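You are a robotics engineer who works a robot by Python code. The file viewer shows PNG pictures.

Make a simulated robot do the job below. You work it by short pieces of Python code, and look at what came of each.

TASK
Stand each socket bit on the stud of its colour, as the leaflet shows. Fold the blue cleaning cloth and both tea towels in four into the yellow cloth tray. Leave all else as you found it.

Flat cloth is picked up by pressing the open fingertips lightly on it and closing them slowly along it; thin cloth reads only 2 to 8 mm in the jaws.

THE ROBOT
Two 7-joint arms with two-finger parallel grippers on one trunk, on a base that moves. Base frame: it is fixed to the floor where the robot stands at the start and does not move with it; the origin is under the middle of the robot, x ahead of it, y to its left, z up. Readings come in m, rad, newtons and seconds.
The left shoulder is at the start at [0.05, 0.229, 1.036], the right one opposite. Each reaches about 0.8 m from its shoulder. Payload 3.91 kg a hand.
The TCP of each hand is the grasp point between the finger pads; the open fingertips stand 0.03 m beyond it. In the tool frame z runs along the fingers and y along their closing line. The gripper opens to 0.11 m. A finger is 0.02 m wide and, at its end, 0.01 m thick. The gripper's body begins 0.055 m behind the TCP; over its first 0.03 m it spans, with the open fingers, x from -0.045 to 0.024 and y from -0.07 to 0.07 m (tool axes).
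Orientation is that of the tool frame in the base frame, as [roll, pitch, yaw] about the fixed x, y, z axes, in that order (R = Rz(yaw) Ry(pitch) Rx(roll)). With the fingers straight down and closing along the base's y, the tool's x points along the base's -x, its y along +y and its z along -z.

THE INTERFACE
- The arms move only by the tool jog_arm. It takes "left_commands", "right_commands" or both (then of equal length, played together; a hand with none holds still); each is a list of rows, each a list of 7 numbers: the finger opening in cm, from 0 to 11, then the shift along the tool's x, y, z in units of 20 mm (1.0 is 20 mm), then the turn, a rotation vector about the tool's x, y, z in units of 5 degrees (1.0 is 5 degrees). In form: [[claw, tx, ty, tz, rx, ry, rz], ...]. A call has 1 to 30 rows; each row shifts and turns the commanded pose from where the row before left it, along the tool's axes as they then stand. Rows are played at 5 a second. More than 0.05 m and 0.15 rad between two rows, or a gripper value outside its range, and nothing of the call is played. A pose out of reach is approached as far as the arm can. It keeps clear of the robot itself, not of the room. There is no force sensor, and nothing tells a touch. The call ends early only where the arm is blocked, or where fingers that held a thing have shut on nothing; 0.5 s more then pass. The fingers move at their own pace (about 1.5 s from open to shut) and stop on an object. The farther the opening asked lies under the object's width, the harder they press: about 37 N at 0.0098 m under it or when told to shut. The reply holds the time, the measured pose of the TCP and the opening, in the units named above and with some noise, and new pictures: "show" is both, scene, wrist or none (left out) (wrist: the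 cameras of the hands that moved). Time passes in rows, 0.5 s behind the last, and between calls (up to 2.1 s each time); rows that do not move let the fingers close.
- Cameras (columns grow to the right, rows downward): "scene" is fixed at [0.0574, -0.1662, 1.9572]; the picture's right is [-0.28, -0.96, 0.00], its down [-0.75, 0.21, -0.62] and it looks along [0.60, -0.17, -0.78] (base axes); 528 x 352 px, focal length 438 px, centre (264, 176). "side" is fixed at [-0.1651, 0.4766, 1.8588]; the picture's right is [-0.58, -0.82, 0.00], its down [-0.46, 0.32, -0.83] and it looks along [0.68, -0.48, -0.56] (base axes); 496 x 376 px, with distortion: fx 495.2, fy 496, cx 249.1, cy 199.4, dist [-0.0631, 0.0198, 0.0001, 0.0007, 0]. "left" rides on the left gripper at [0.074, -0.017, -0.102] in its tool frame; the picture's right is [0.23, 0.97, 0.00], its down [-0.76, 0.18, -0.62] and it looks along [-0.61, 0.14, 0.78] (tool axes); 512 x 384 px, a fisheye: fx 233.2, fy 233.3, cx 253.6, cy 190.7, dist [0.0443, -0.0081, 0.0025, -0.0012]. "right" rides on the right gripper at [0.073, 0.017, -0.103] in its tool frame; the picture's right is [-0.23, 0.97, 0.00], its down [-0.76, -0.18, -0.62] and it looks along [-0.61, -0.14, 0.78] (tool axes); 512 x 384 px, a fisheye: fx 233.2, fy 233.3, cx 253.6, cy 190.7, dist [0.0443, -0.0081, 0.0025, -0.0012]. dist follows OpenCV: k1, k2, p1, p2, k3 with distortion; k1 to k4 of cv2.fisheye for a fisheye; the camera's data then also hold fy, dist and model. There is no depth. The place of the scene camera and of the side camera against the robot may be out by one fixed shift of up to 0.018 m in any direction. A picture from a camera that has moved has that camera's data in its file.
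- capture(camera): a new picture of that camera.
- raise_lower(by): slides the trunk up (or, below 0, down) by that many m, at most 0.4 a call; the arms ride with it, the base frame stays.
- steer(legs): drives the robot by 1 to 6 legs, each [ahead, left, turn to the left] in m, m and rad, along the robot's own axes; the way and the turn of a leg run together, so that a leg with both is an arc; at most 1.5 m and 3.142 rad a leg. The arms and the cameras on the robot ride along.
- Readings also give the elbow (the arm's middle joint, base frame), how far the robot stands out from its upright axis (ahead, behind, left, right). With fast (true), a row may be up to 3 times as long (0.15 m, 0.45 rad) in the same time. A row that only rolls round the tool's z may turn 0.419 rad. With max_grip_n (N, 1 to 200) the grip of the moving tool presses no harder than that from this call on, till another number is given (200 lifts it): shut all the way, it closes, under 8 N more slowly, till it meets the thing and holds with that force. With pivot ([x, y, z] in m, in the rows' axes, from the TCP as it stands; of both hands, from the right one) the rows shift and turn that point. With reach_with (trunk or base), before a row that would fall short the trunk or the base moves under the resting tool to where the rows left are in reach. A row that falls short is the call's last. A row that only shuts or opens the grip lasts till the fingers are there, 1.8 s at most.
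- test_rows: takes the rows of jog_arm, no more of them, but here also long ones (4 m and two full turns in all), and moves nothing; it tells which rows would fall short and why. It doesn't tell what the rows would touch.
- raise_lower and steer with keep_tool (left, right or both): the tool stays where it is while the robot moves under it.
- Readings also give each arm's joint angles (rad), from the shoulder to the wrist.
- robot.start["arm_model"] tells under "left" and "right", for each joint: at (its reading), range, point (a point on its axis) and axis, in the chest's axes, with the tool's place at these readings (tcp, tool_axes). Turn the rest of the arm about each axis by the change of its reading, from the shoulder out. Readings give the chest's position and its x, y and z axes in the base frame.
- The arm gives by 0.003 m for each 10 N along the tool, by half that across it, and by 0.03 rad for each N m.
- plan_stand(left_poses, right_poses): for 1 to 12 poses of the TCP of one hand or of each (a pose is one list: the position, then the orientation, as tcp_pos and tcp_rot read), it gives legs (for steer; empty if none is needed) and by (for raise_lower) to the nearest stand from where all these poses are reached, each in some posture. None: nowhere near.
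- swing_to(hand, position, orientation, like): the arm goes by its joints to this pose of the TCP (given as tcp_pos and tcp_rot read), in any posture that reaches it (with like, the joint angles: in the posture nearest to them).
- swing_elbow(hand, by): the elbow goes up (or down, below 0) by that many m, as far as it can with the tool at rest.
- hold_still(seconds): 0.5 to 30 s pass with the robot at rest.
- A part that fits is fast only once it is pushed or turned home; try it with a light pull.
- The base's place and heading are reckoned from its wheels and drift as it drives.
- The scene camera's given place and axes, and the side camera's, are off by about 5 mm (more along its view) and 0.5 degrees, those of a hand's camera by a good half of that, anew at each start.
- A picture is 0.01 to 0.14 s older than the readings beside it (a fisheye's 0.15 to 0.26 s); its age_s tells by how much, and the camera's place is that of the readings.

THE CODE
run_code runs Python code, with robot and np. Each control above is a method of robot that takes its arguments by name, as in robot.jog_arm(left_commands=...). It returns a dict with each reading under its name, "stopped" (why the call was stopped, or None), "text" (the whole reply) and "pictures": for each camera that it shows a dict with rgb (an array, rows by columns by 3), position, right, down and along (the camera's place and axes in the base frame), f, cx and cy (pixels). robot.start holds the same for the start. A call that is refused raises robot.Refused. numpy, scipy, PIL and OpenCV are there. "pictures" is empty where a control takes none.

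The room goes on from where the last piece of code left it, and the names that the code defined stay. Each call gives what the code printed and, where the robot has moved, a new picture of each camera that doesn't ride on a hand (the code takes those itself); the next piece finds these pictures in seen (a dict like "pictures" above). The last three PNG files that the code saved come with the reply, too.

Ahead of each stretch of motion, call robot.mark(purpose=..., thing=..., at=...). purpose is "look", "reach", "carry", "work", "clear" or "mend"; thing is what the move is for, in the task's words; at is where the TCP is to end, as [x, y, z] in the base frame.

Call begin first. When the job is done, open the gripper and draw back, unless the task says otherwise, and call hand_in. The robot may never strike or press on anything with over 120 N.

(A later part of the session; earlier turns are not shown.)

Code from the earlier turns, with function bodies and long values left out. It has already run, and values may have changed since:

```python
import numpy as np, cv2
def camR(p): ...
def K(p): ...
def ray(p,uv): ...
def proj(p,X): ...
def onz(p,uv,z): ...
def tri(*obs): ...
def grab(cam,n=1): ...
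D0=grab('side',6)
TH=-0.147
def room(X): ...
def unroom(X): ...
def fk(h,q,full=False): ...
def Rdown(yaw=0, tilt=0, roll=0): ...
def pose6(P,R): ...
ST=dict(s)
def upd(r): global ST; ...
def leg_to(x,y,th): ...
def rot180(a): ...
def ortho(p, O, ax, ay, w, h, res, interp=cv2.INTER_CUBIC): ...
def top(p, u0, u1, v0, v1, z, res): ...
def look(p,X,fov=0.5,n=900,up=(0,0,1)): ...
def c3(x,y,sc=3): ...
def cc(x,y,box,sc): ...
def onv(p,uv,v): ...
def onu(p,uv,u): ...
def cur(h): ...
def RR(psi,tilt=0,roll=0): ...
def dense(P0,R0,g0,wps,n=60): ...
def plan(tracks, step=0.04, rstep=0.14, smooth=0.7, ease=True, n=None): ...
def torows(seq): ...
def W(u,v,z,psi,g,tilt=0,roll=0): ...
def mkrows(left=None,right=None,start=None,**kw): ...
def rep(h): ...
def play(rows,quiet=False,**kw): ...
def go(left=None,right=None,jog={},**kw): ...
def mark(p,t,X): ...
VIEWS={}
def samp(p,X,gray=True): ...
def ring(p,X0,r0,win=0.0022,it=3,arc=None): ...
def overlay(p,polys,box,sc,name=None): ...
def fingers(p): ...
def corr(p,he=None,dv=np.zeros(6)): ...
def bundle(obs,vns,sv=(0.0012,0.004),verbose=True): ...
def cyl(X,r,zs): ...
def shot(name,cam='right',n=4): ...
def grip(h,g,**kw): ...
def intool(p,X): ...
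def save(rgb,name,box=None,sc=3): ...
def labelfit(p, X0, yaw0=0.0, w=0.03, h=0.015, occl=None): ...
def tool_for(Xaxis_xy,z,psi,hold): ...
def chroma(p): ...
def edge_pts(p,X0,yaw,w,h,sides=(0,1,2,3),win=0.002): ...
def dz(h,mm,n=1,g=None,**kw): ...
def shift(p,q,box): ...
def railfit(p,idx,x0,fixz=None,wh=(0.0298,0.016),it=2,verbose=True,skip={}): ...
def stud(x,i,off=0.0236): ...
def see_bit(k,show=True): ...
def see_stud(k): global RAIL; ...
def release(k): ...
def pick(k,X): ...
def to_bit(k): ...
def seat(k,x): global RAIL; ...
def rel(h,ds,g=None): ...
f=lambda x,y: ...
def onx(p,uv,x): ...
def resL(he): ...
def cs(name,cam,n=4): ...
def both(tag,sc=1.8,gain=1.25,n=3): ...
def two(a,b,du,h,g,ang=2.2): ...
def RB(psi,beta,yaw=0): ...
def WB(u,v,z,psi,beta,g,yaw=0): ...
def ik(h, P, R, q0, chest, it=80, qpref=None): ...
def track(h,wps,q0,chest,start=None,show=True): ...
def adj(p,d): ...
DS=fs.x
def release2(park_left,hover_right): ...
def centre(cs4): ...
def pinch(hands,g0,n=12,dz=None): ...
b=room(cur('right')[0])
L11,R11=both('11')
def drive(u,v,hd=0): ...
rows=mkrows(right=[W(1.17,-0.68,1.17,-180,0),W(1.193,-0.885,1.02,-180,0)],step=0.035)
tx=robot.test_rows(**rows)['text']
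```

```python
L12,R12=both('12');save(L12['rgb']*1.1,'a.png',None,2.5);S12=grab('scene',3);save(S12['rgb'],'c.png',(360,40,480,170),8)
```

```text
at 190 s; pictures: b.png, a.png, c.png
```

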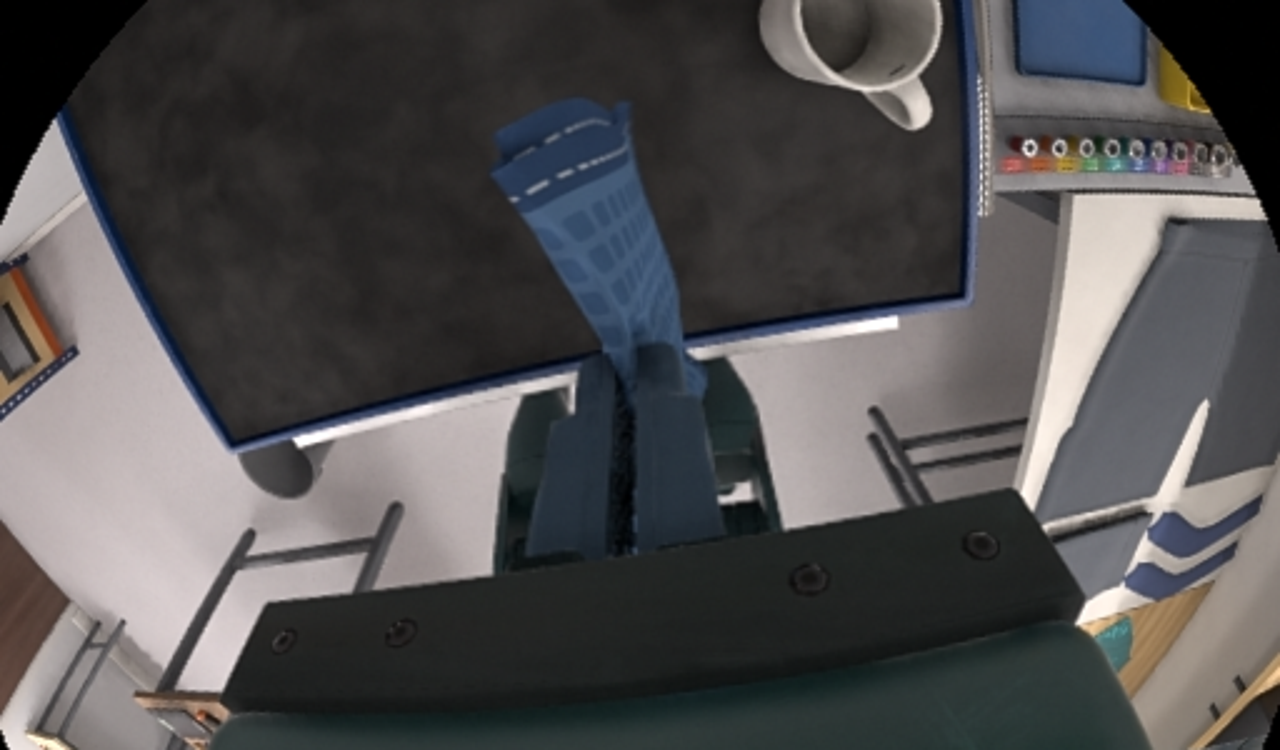

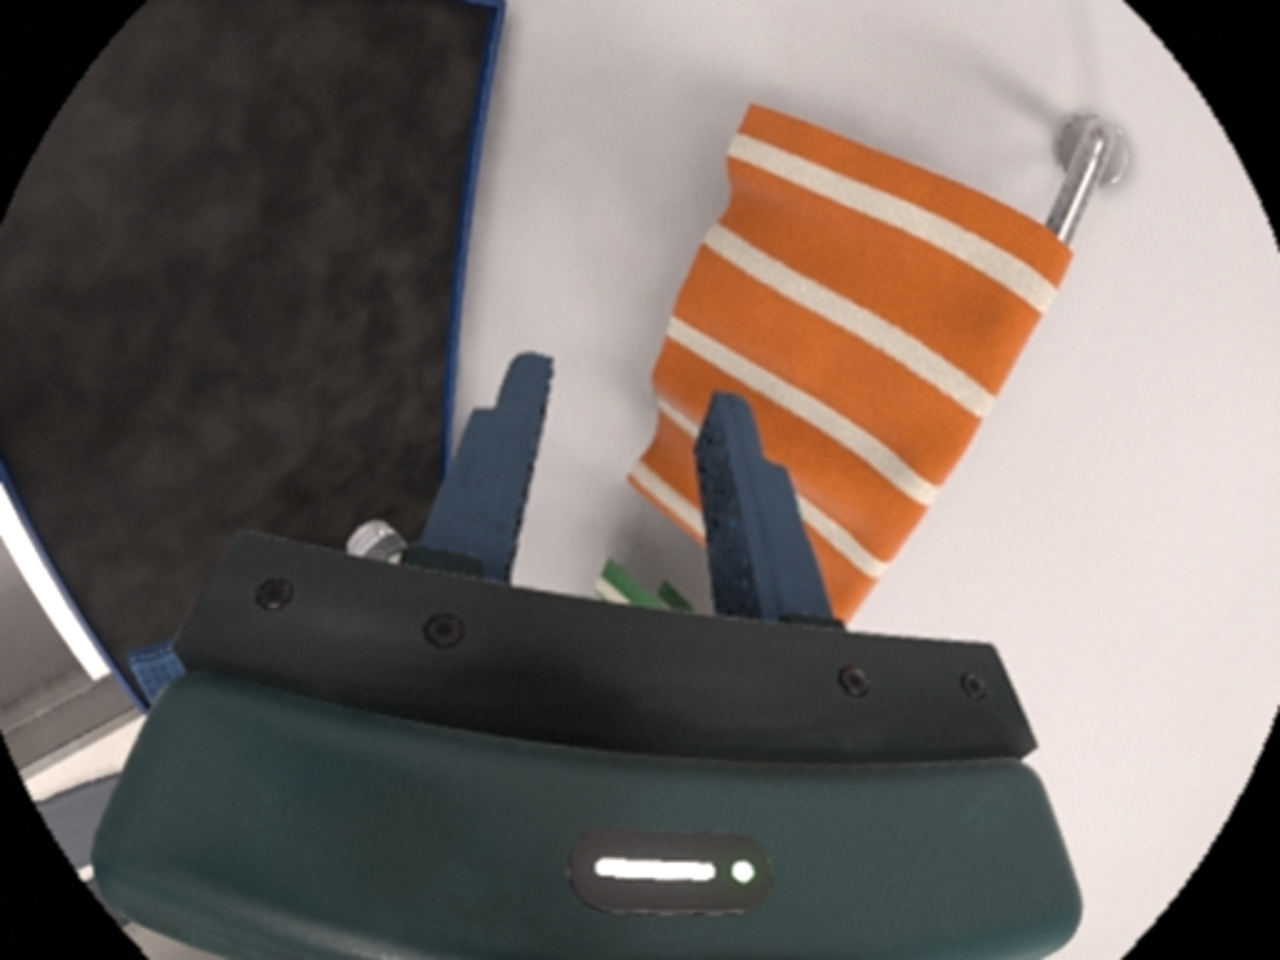

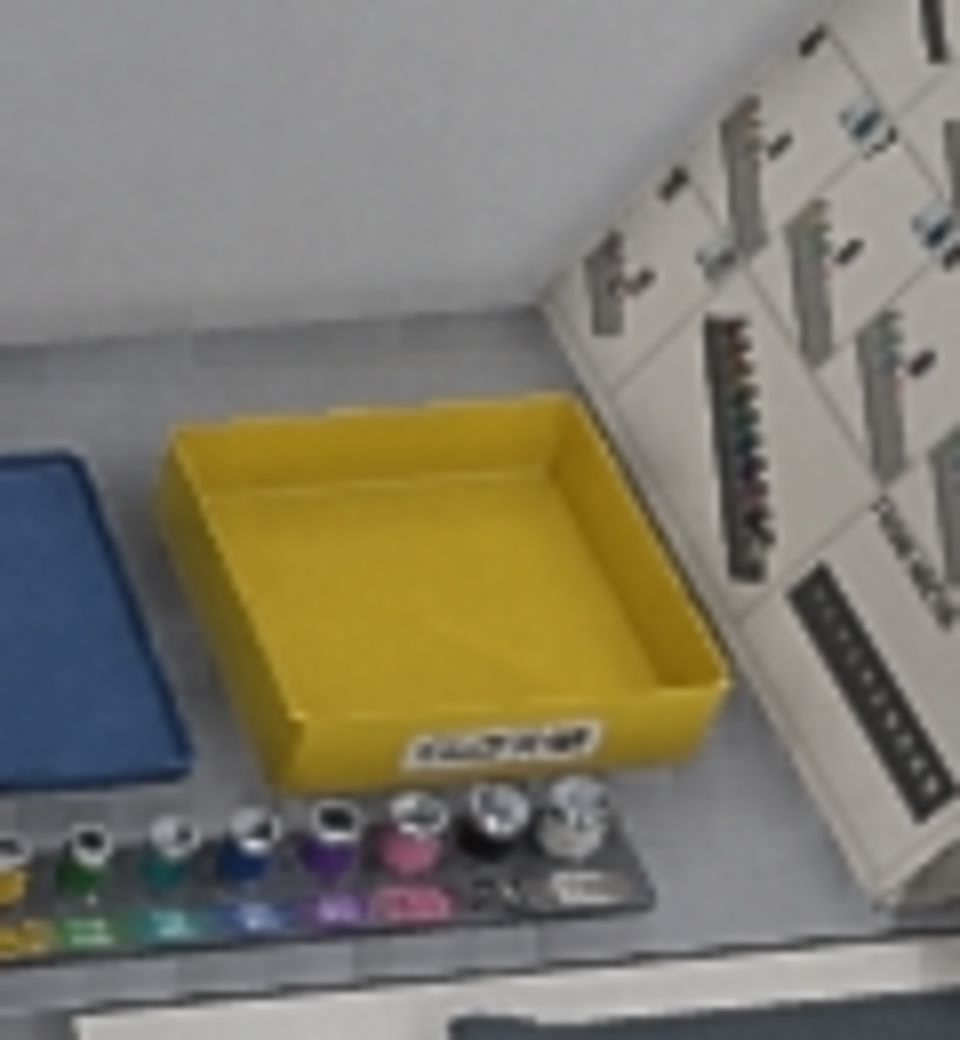

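```python
print('toe',room(onz(corr(VIEWS['H1']),[c3(982,160),c3(1120,120)],0.03)))
print('cab front foot',room(onz(adj(D0,DS),[c3(902,1013),c3(843,1045)],0.0)))
mark('carry','blue cleaning cloth',[1.193,-0.885,1.02])
drive(0.638,-0.345,np.radians(17))
rows=mkrows(right=[W(1.15,-0.66,1.17,-180,0),W(1.193,-0.885,1.02,-180,0)],step=0.035)
tx=robot.test_rows(**rows)['text'];print(tx)
if tx.startswith('every') and not ST['stopped']: play(rows)
```

```text
toe [[ 0.7751 -0.473   0.03  ]
 [ 0.5741 -0.5104  0.03  ]]
cab front foot [[ 1.0431 -0.4506  0.    ]
 [ 1.031  -0.3371 -0.    ]]
base [ 0.6434 -0.345 ] 17.131438074411612 chest [ 0.6415 -0.3414  1.2541]
left [ 1.0543 -0.0005  1.3798] psi -73.1 tilt -0.11 roll 50.00 gap 0.0403 q [2.651, 0.799, -2.063, 1.894, -1.538, 1.203, 2.621] elb [0.67 0.13 1.45] chest z 1.2541
right [ 1.0747 -0.3078  1.2588] psi -163.1 tilt 0.23 roll 0.32 gap 0.0034 q [2.019, 0.497, -1.532, 1.649, -1.148, 1.789, 1.208] elb [ 1.04 -0.6   1.38] chest z 1.2541
every row is in reach
right [ 1.1934 -0.8848  1.019 ] psi -179.7 tilt 0.23 roll 0.09 gap 0.0034 q [1.576, 1.435, -1.763, 0.993, -1.47, 1.419, -0.159] elb [ 0.9  -0.82  1.25] chest z 1.2568
at 198 s; pictures: scene, side
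```

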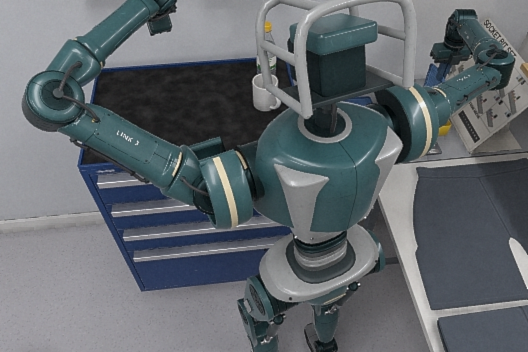

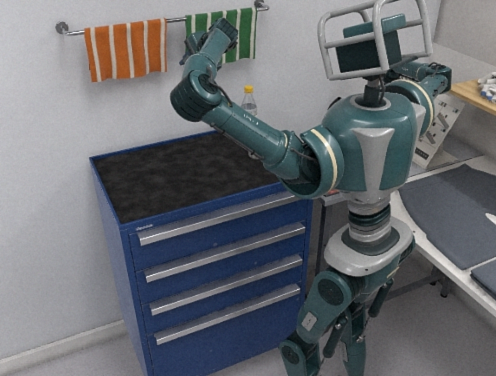

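```python
L13,R13=both('13');save(L13['rgb']*1.1,'a.png',None,2.5);S13=grab('scene',3);save(S13['rgb'],'c.png',(360,40,480,170),8)
```

```text
at 200 s; pictures: b.png, a.png, c.png
```

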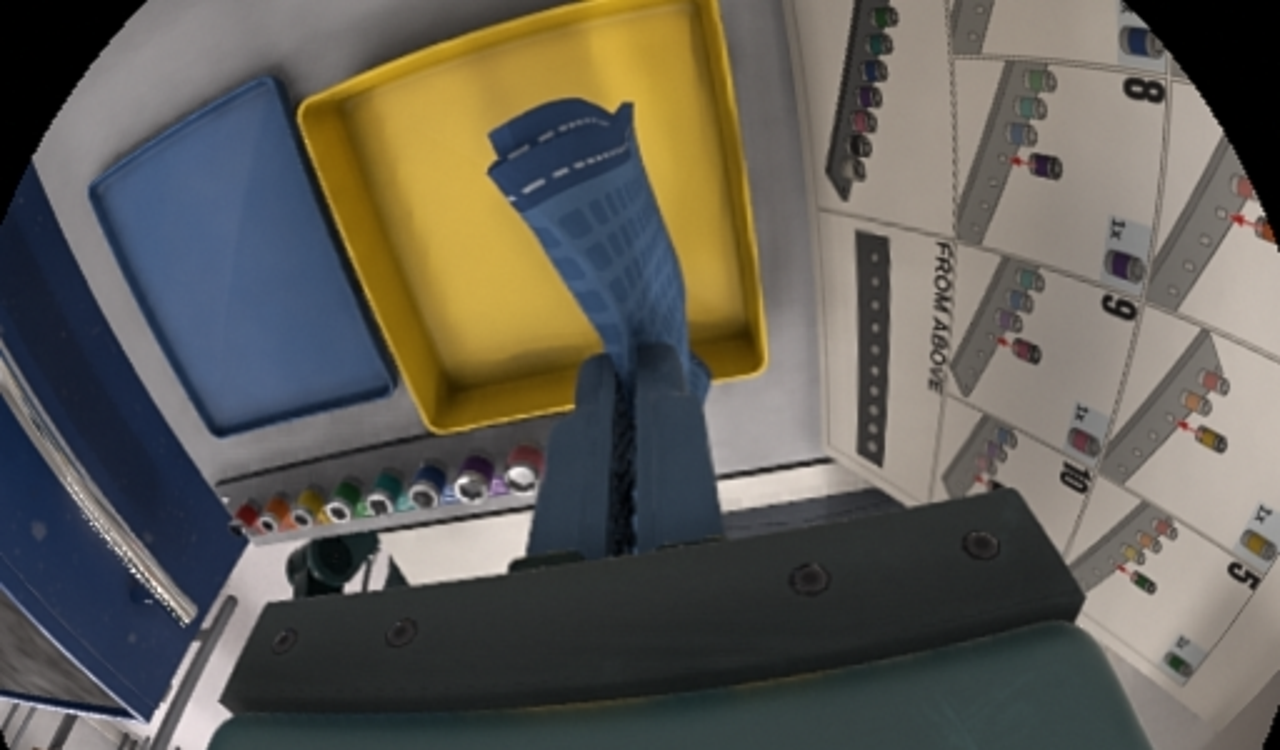

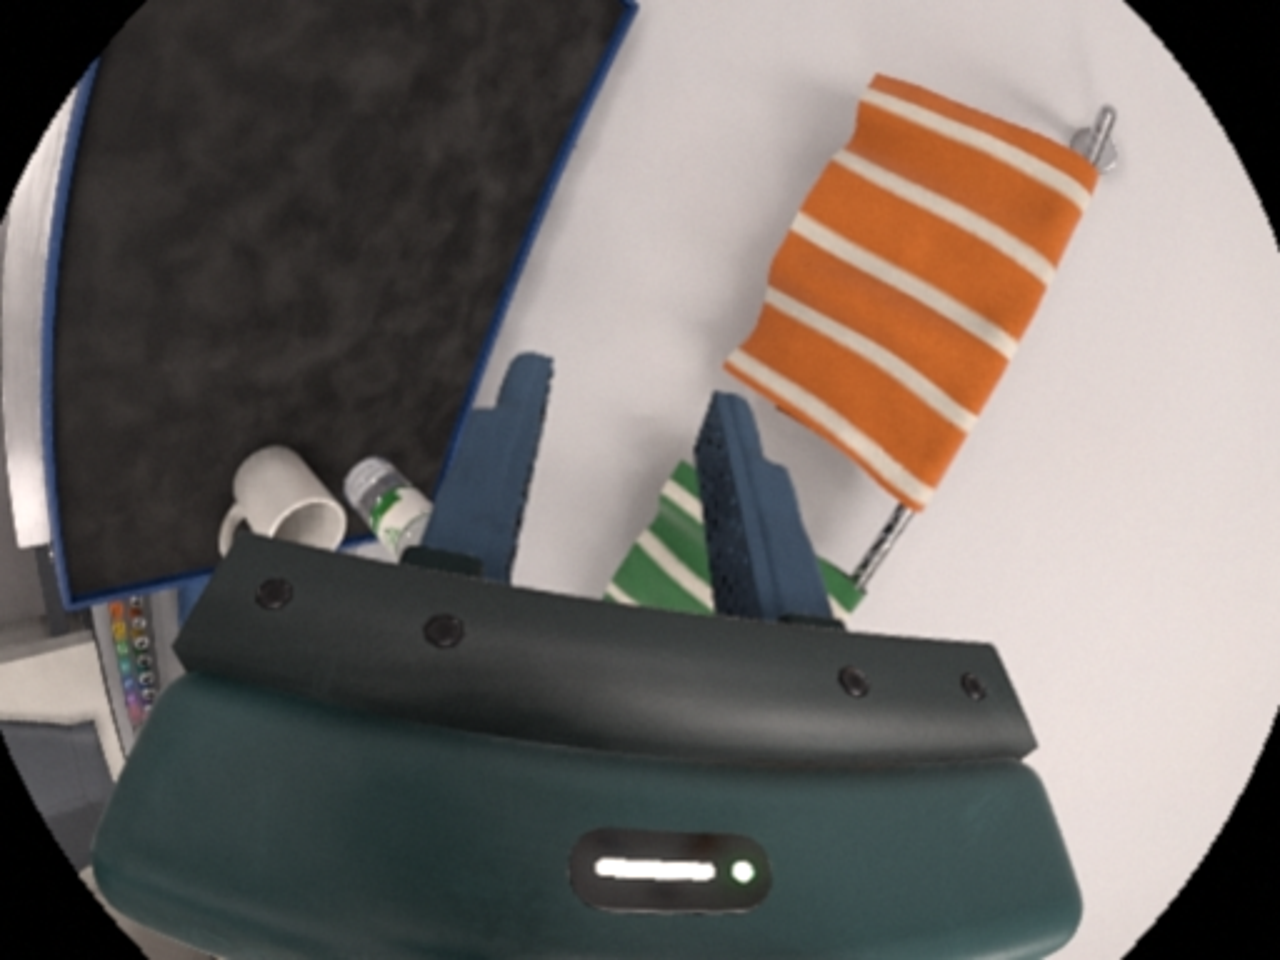

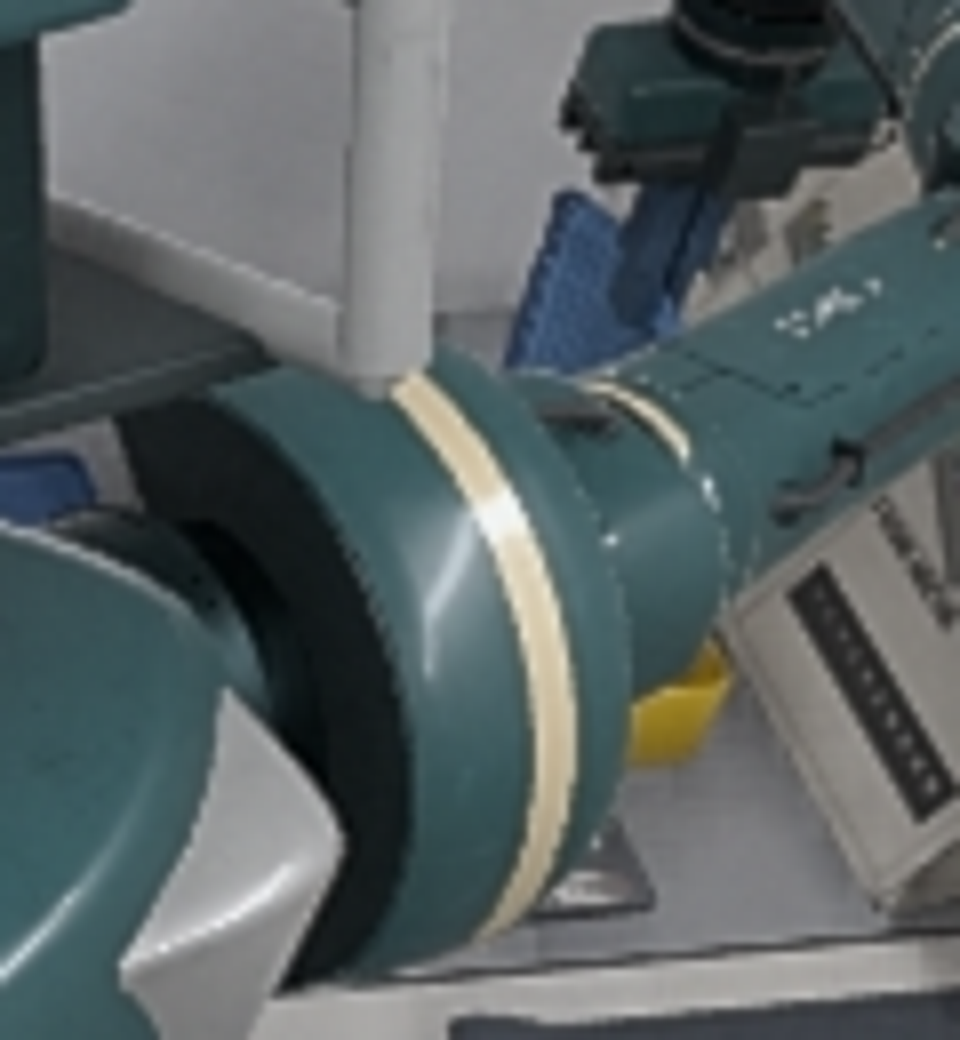

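```python
print('rim',room(onz(R13,[f(300,105),f(432,432),f(765,375),f(715,0)],0.847)))
print('floor',room(onz(R13,[f(343,113),f(447,385),f(745,340),f(692,8)],0.802)))
print('bit',room(onz(R13,[f(471,487),f(425,493)],0.835)))
P,R=R13['tcp'];print(room(P))
for uv in[(490,172),(520,205),(650,155),(490,135),(570,98),(632,103),(705,385)]:
    print(uv,[room(onz(R13,f(*uv),z)).round(3).tolist() for z in(1.005,0.87)])
save(look(R13,unroom([1.13,-1.05,0.92]),1.3,1100,up=(0,0,1))*1.3,'a.png',None,1)
```

```text
rim [[ 1.305  -0.7501  0.847 ]
 [ 1.112  -0.7445  0.847 ]
 [ 1.1055 -0.9378  0.847 ]
 [ 1.2935 -0.9425  0.847 ]]
floor [[ 1.2963 -0.7483  0.802 ]
 [ 1.1182 -0.7443  0.802 ]
 [ 1.1058 -0.9341  0.802 ]
 [ 1.2956 -0.9373  0.802 ]]
bit [[ 1.0586 -0.745   0.835 ]
 [ 1.0608 -0.7112  0.835 ]]
[ 1.1937 -0.8853  1.0193]
(490, 172) [[1.256, -0.871, 1.005], [1.243, -0.835, 0.87]]
(520, 205) [[1.248, -0.874, 1.005], [1.226, -0.843, 0.87]]
(650, 155) [[1.252, -0.901, 1.005], [1.234, -0.901, 0.87]]
(490, 135) [[1.263, -0.873, 1.005], [1.259, -0.839, 0.87]]
(570, 98) [[1.266, -0.889, 1.005], [1.264, -0.875, 0.87]]
(632, 103) [[1.262, -0.9, 1.005], [1.256, -0.899, 0.87]]
(705, 385) [[1.199, -0.903, 1.005], [1.12, -0.904, 0.87]]
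at 200 s; pictures: a.png
```

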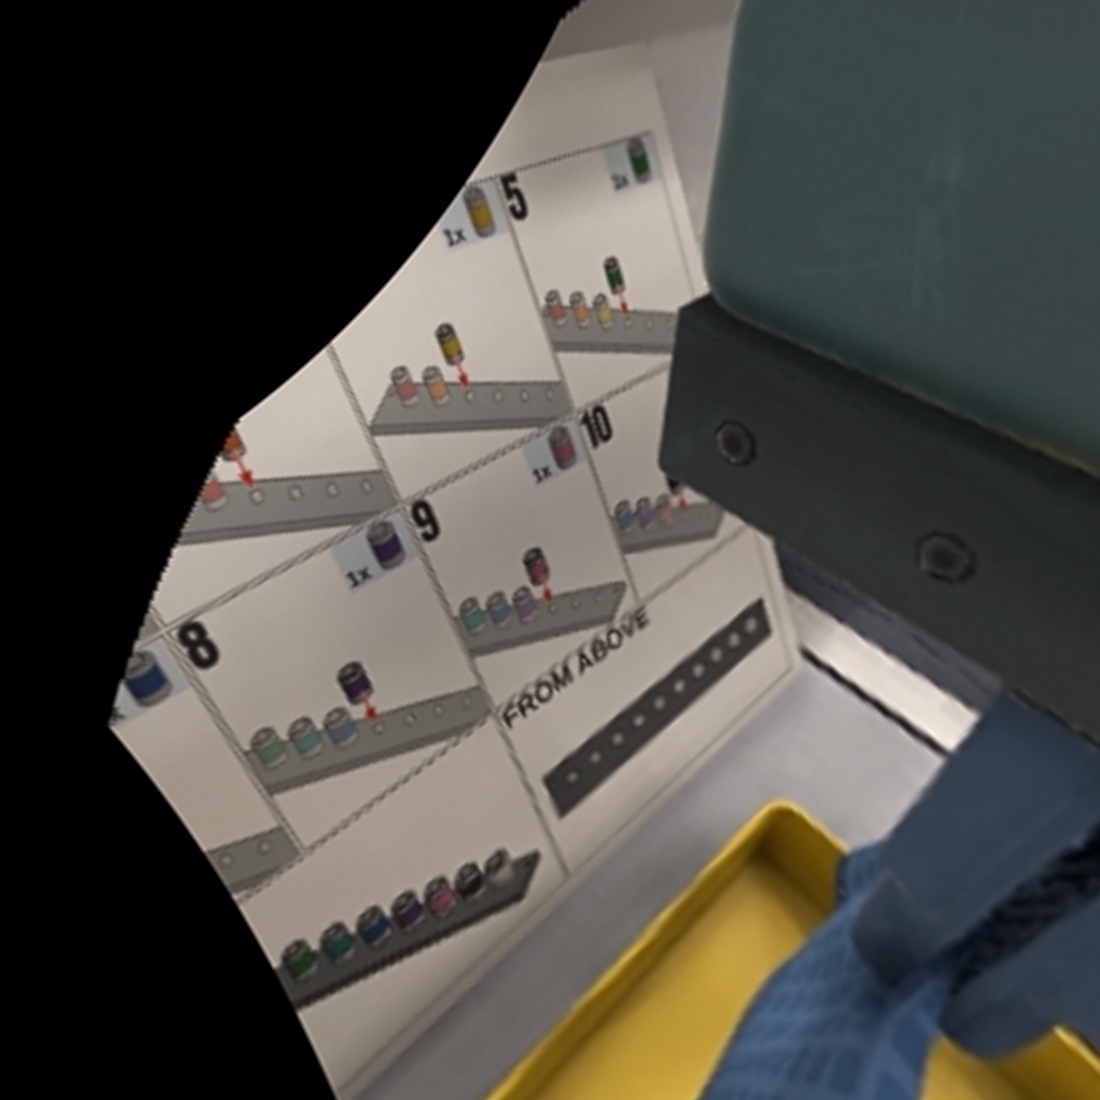

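```python
mark('carry','blue cleaning cloth',[1.208,-0.79,0.846])
go(right=[W(1.204,-0.908,0.962,-181.7,0),W(1.204,-0.903,0.947,-181.7,0),W(1.205,-0.875,0.936,-181.7,0),W(1.206,-0.848,0.914,-181.7,0)],step=0.013,smooth=0.5)
```

```text
right [ 1.2061 -0.8472  0.9139] psi 178.1 tilt -0.00 roll -0.15 gap 0.0034 q [1.401, 1.295, -1.939, 0.942, -1.276, 1.119, -0.08] elb [ 0.94 -0.8   1.23] chest z 1.2536
at 203 s; pictures: scene, side
```

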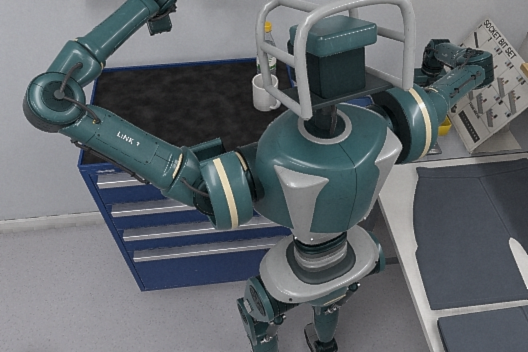

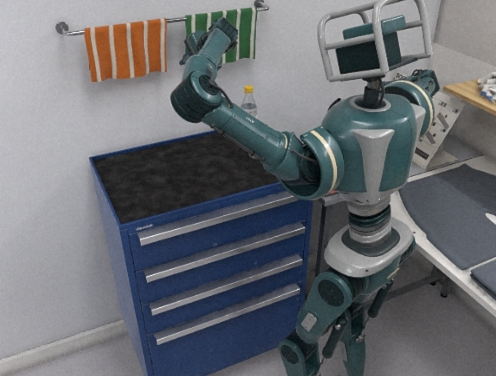

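```python
R14=cs('R14','right');save(R14['rgb']*1.3,'a.png',(0,0,512,300),2.5)
```

```text
at 203 s; pictures: a.png
```

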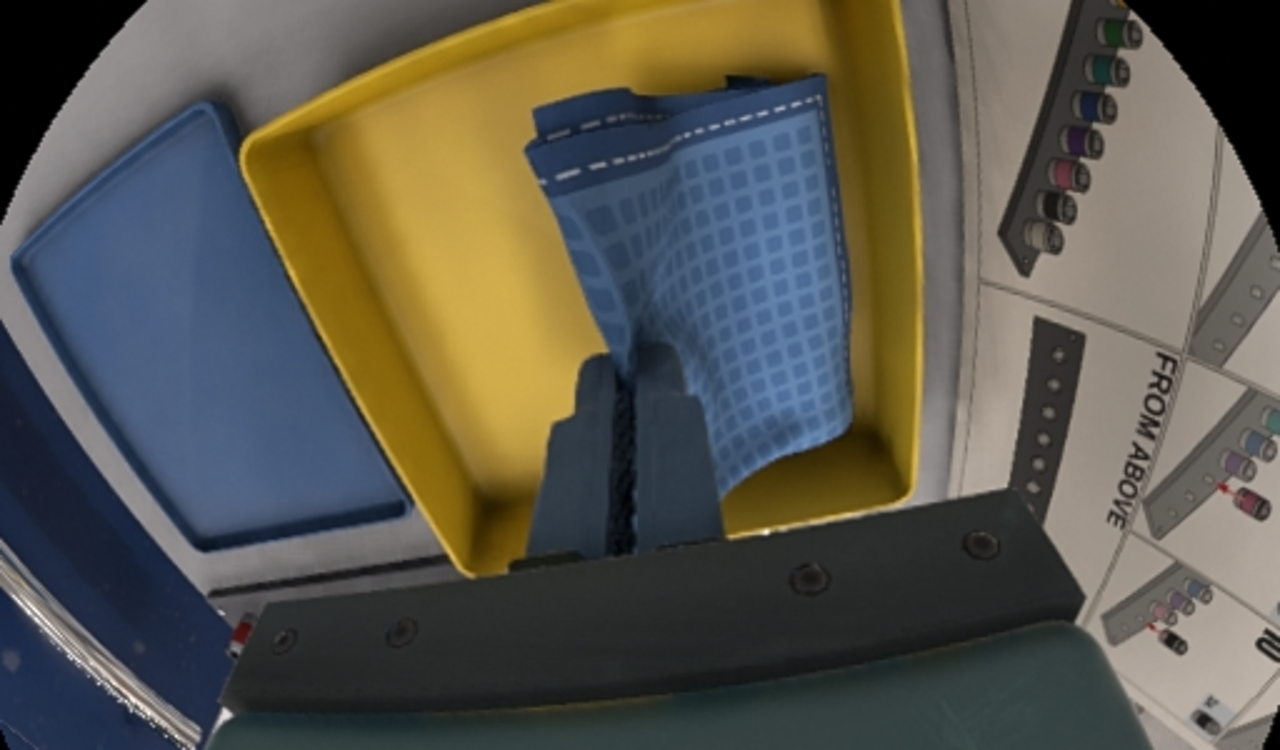

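```python
R14=cs('R14','right',8);save(R14['rgb']*1.6,'a.png',(200,15,350,95),9)
print(room(onz(R14,[f(825,74),f(728,76),f(850,425)],0.805)))
```

```text
[[ 1.2675 -0.9305  0.805 ]
 [ 1.2724 -0.8974  0.805 ]
 [ 1.1202 -0.9248  0.805 ]]
at 203 s; pictures: a.png
```

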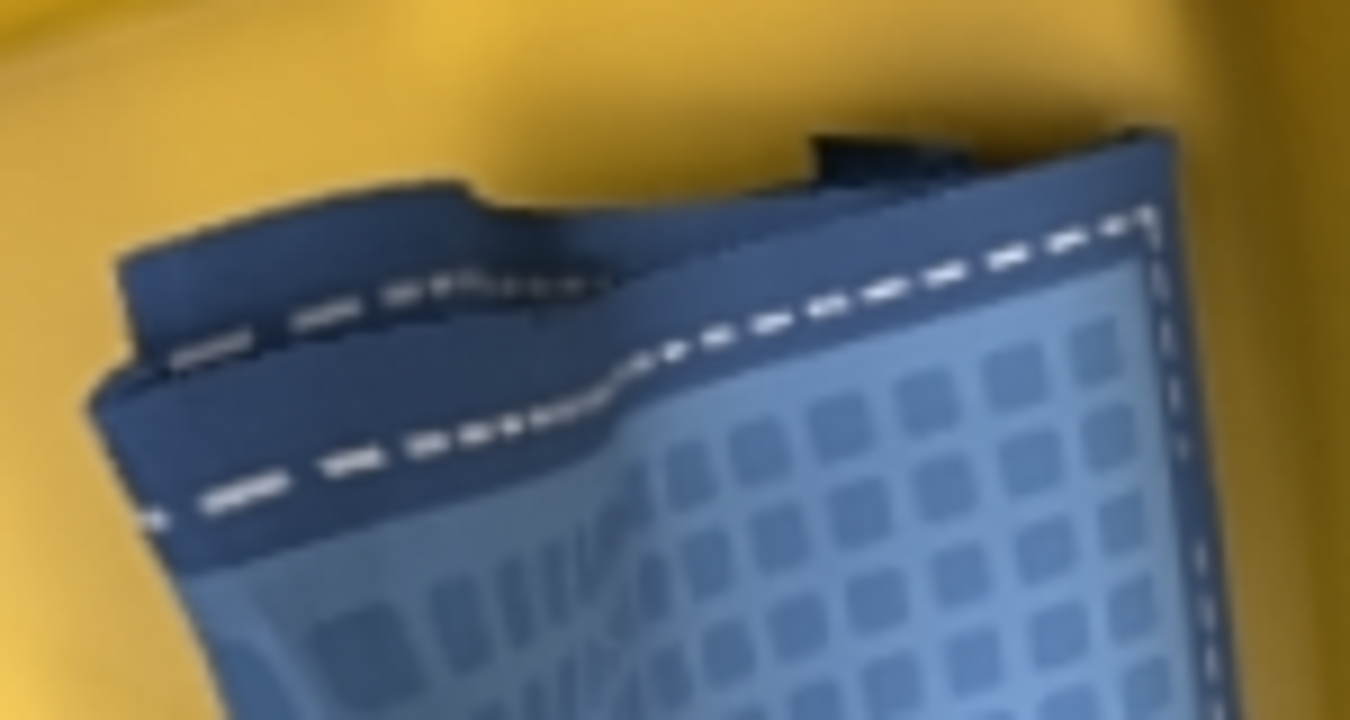

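```python
go(right=[W(1.208,-0.812,0.903,-181.7,0),W(1.210,-0.785,0.872,-181.7,0),W(1.210,-0.779,0.852,-181.7,0)],step=0.012,smooth=0.5)
```

```text
right [ 1.2101 -0.7784  0.8527] psi 178.1 tilt -0.11 roll -0.15 gap 0.0034 q [1.283, 1.183, -1.95, 1.023, -1.297, 0.965, 0.103] elb [ 0.96 -0.78  1.21] chest z 1.2536
at 206 s; pictures: scene, side
```

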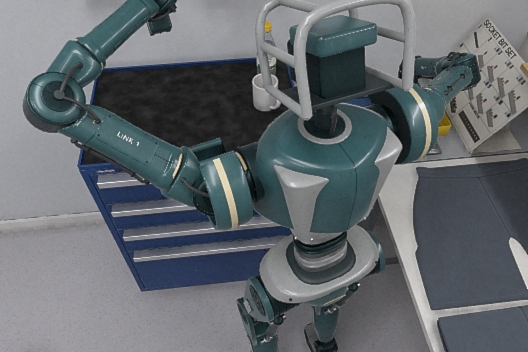

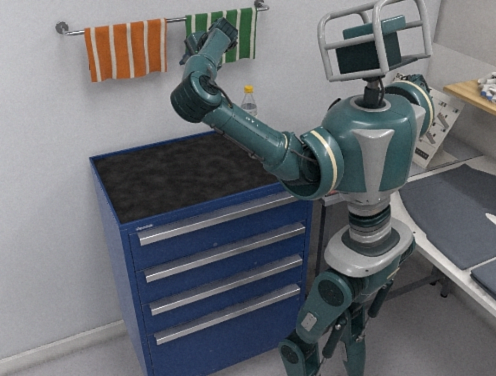

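```python
R15=cs('R15','right',6);save(R15['rgb']*1.4,'a.png',(100,0,450,260),4)
```

```text
at 206 s; pictures: a.png
```

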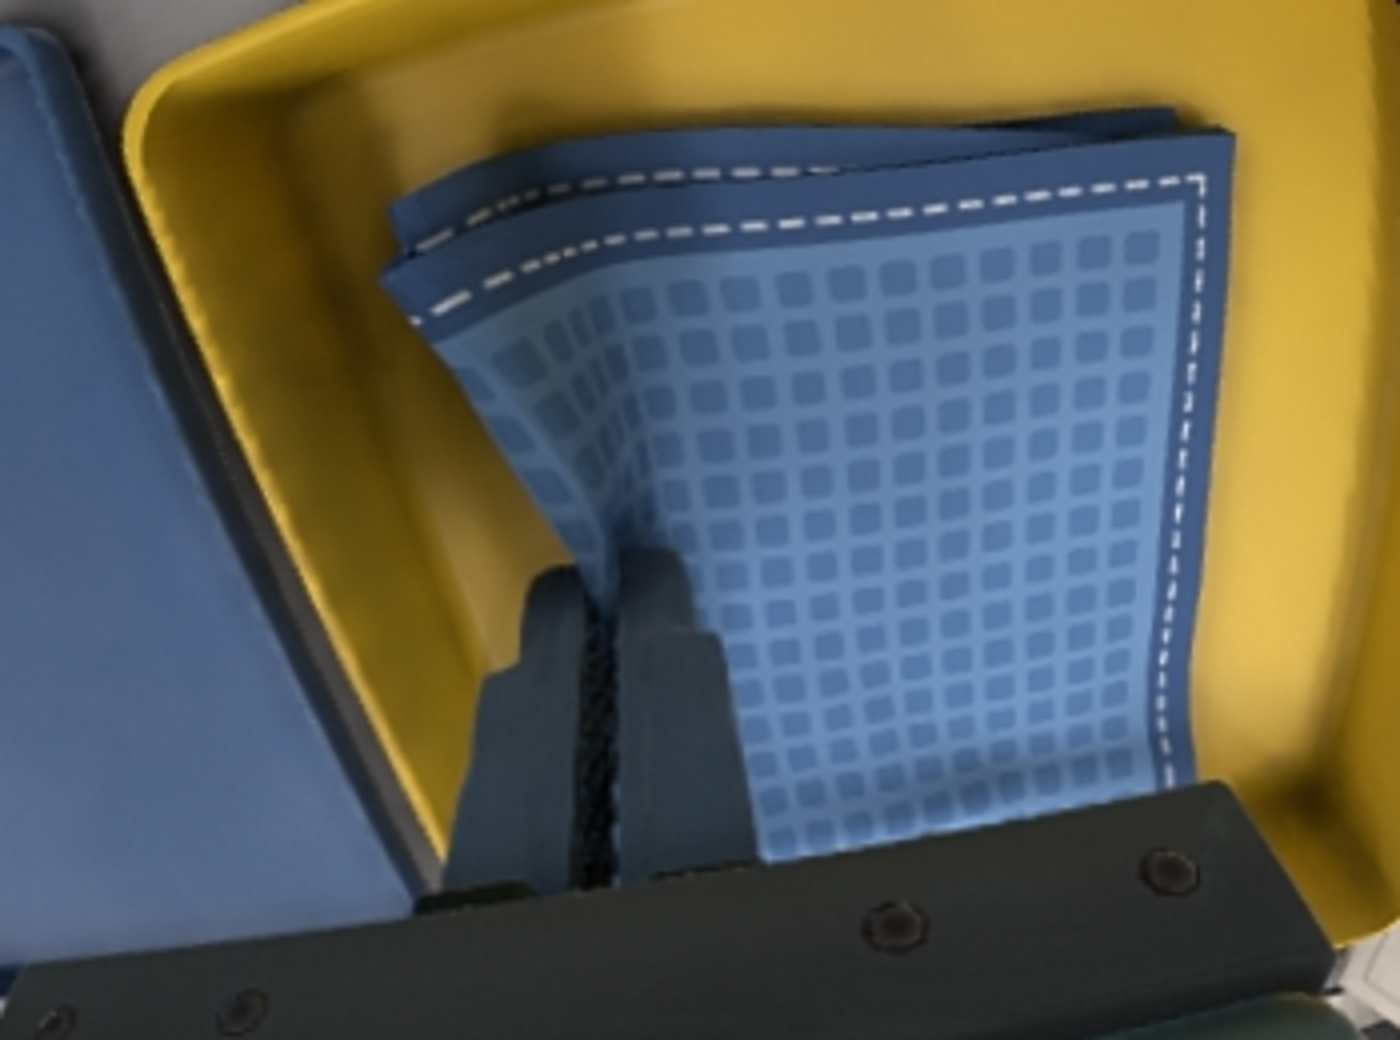

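```python
mark('clear','blue cleaning cloth',[1.19,-0.76,1.0])
go(right=[W(1.210,-0.781,0.853,-181.7,0.018),W(1.210,-0.783,0.858,-181.7,0.032),W(1.210,-0.783,0.895,-181.7,0.034)],step=0.008,smooth=0.3,n=7,jog=dict(quiet=True))
go(right=[W(1.19,-0.76,1.0,-190,0.034)],step=0.035)
for psi in(-270,-90):
  for beta in(75,90):
    wr=[WB(1.14,-0.55,1.2,(-190+psi)/2,20,0.034),WB(1.2,-0.36,1.38,psi,55,0.034),WB(1.28,-0.335,1.433,psi,beta,0.034),WB(1.335,-0.335,1.433,psi,beta,0.034)]
    wl=[WB(1.08,-0.03,1.39,270,55,0.034,10),WB(1.2,-0.11,1.42,270,70,0.034),WB(1.28,-0.15,1.433,270,beta,0.034),WB(1.335,-0.15,1.433,270,beta,0.034)]
    print(psi,beta,robot.test_rows(**mkrows(left=wl,right=wr,n=22,smooth=0,ease=False))['text'])
```

```text
right [ 1.1898 -0.7596  1.0004] psi 169.9 tilt -0.00 roll 0.09 gap 0.0348 q [1.604, 1.442, -1.812, 1.428, -1.538, 1.367, 0.454] elb [ 0.9  -0.82  1.25] chest z 1.2536
-270 75 every row is in reach
-270 90 every row is in reach
-90 75 every row is in reach
-90 90 every row is in reach
at 209 s; pictures: scene, side
```

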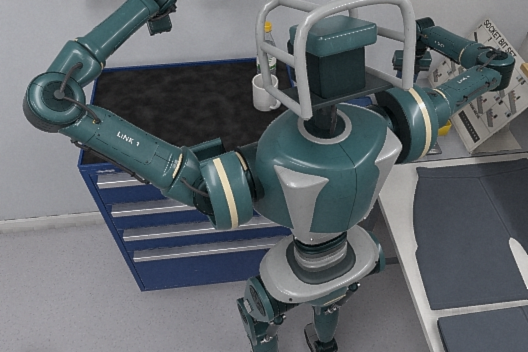

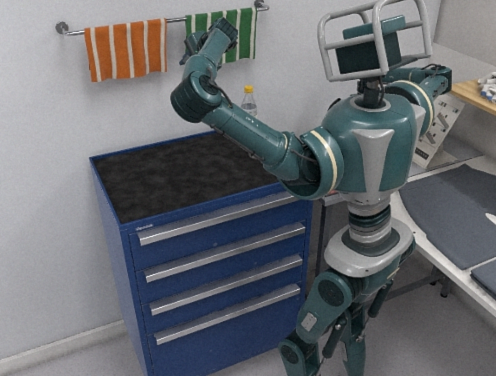

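```python
R16=cs('R16','right',6);save(R16['rgb']*1.3,'a.png',(100,0,450,260),4)
save(top(R16,1.06,1.34,-0.70,-0.98,0.81,0.0004)*1.3,'b.png',None,1)
```

```text
at 209 s; pictures: a.png, b.png
```

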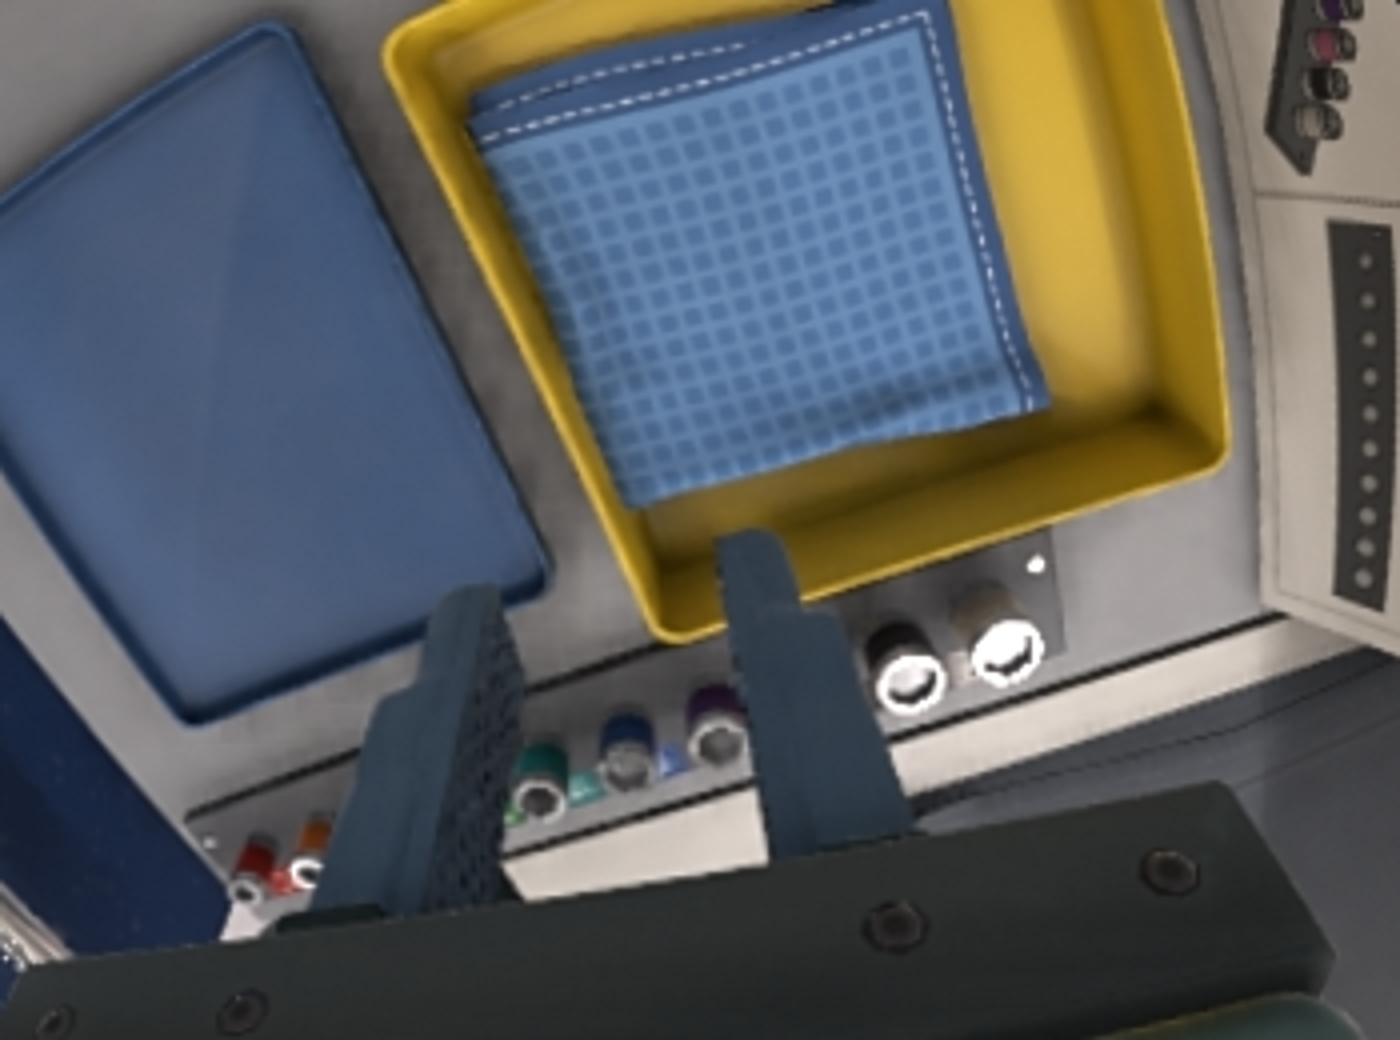

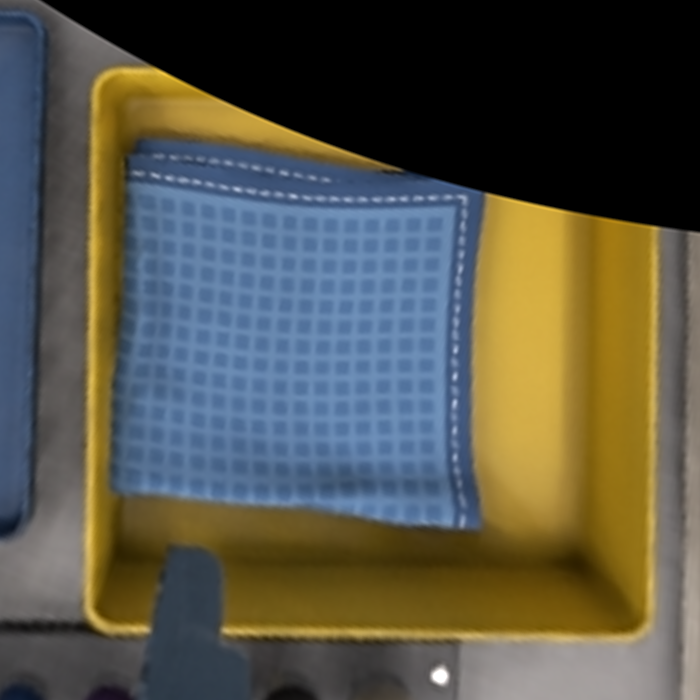

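```python
mark('reach','green tea towel',[1.335,-0.335,1.433])
wr=[WB(1.14,-0.55,1.2,-230,20,0.036),WB(1.19,-0.36,1.38,-270,55,0.036),WB(1.26,-0.335,1.433,-270,86,0.036)]
wl=[WB(1.09,-0.04,1.39,270,55,0.036,10),WB(1.19,-0.11,1.42,270,70,0.036,2),WB(1.26,-0.15,1.433,270,86,0.036)]
rows=mkrows(left=wl,right=wr);tx=robot.test_rows(**rows)['text'];print(len(rows['left_commands']),tx)
if tx.startswith('every'): play(rows)
```

```text
19 every row is in reach
left [ 1.2592 -0.1505  1.4332] psi -89.8 tilt -0.00 roll 85.98 gap 0.0374 q [2.149, 0.325, -1.784, 1.422, -2.429, 0.778, 2.971] elb [0.84 0.04 1.41] chest z 1.255
right [ 1.2606 -0.3356  1.4327] psi 90.1 tilt -0.17 roll -85.92 gap 0.0348 q [2.142, 0.586, -1.681, 1.738, -2.552, 1.464, 3.0] elb [ 1.02 -0.63  1.4 ] chest z 1.255
at 214 s; pictures: scene, side
```

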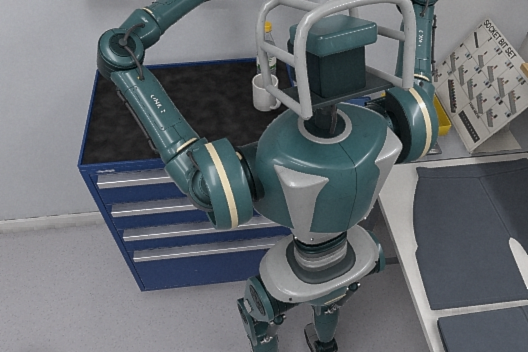

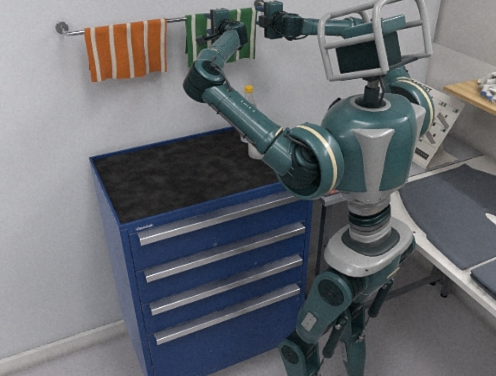

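```python
L17=cs('L17','left',5);R17=cs('R17','right',5);save(L17['rgb']*1.1,'a.png',None,2.5);save(R17['rgb']*1.1,'b.png',None,2.5)
```

```text
at 214 s; pictures: a.png, b.png
```

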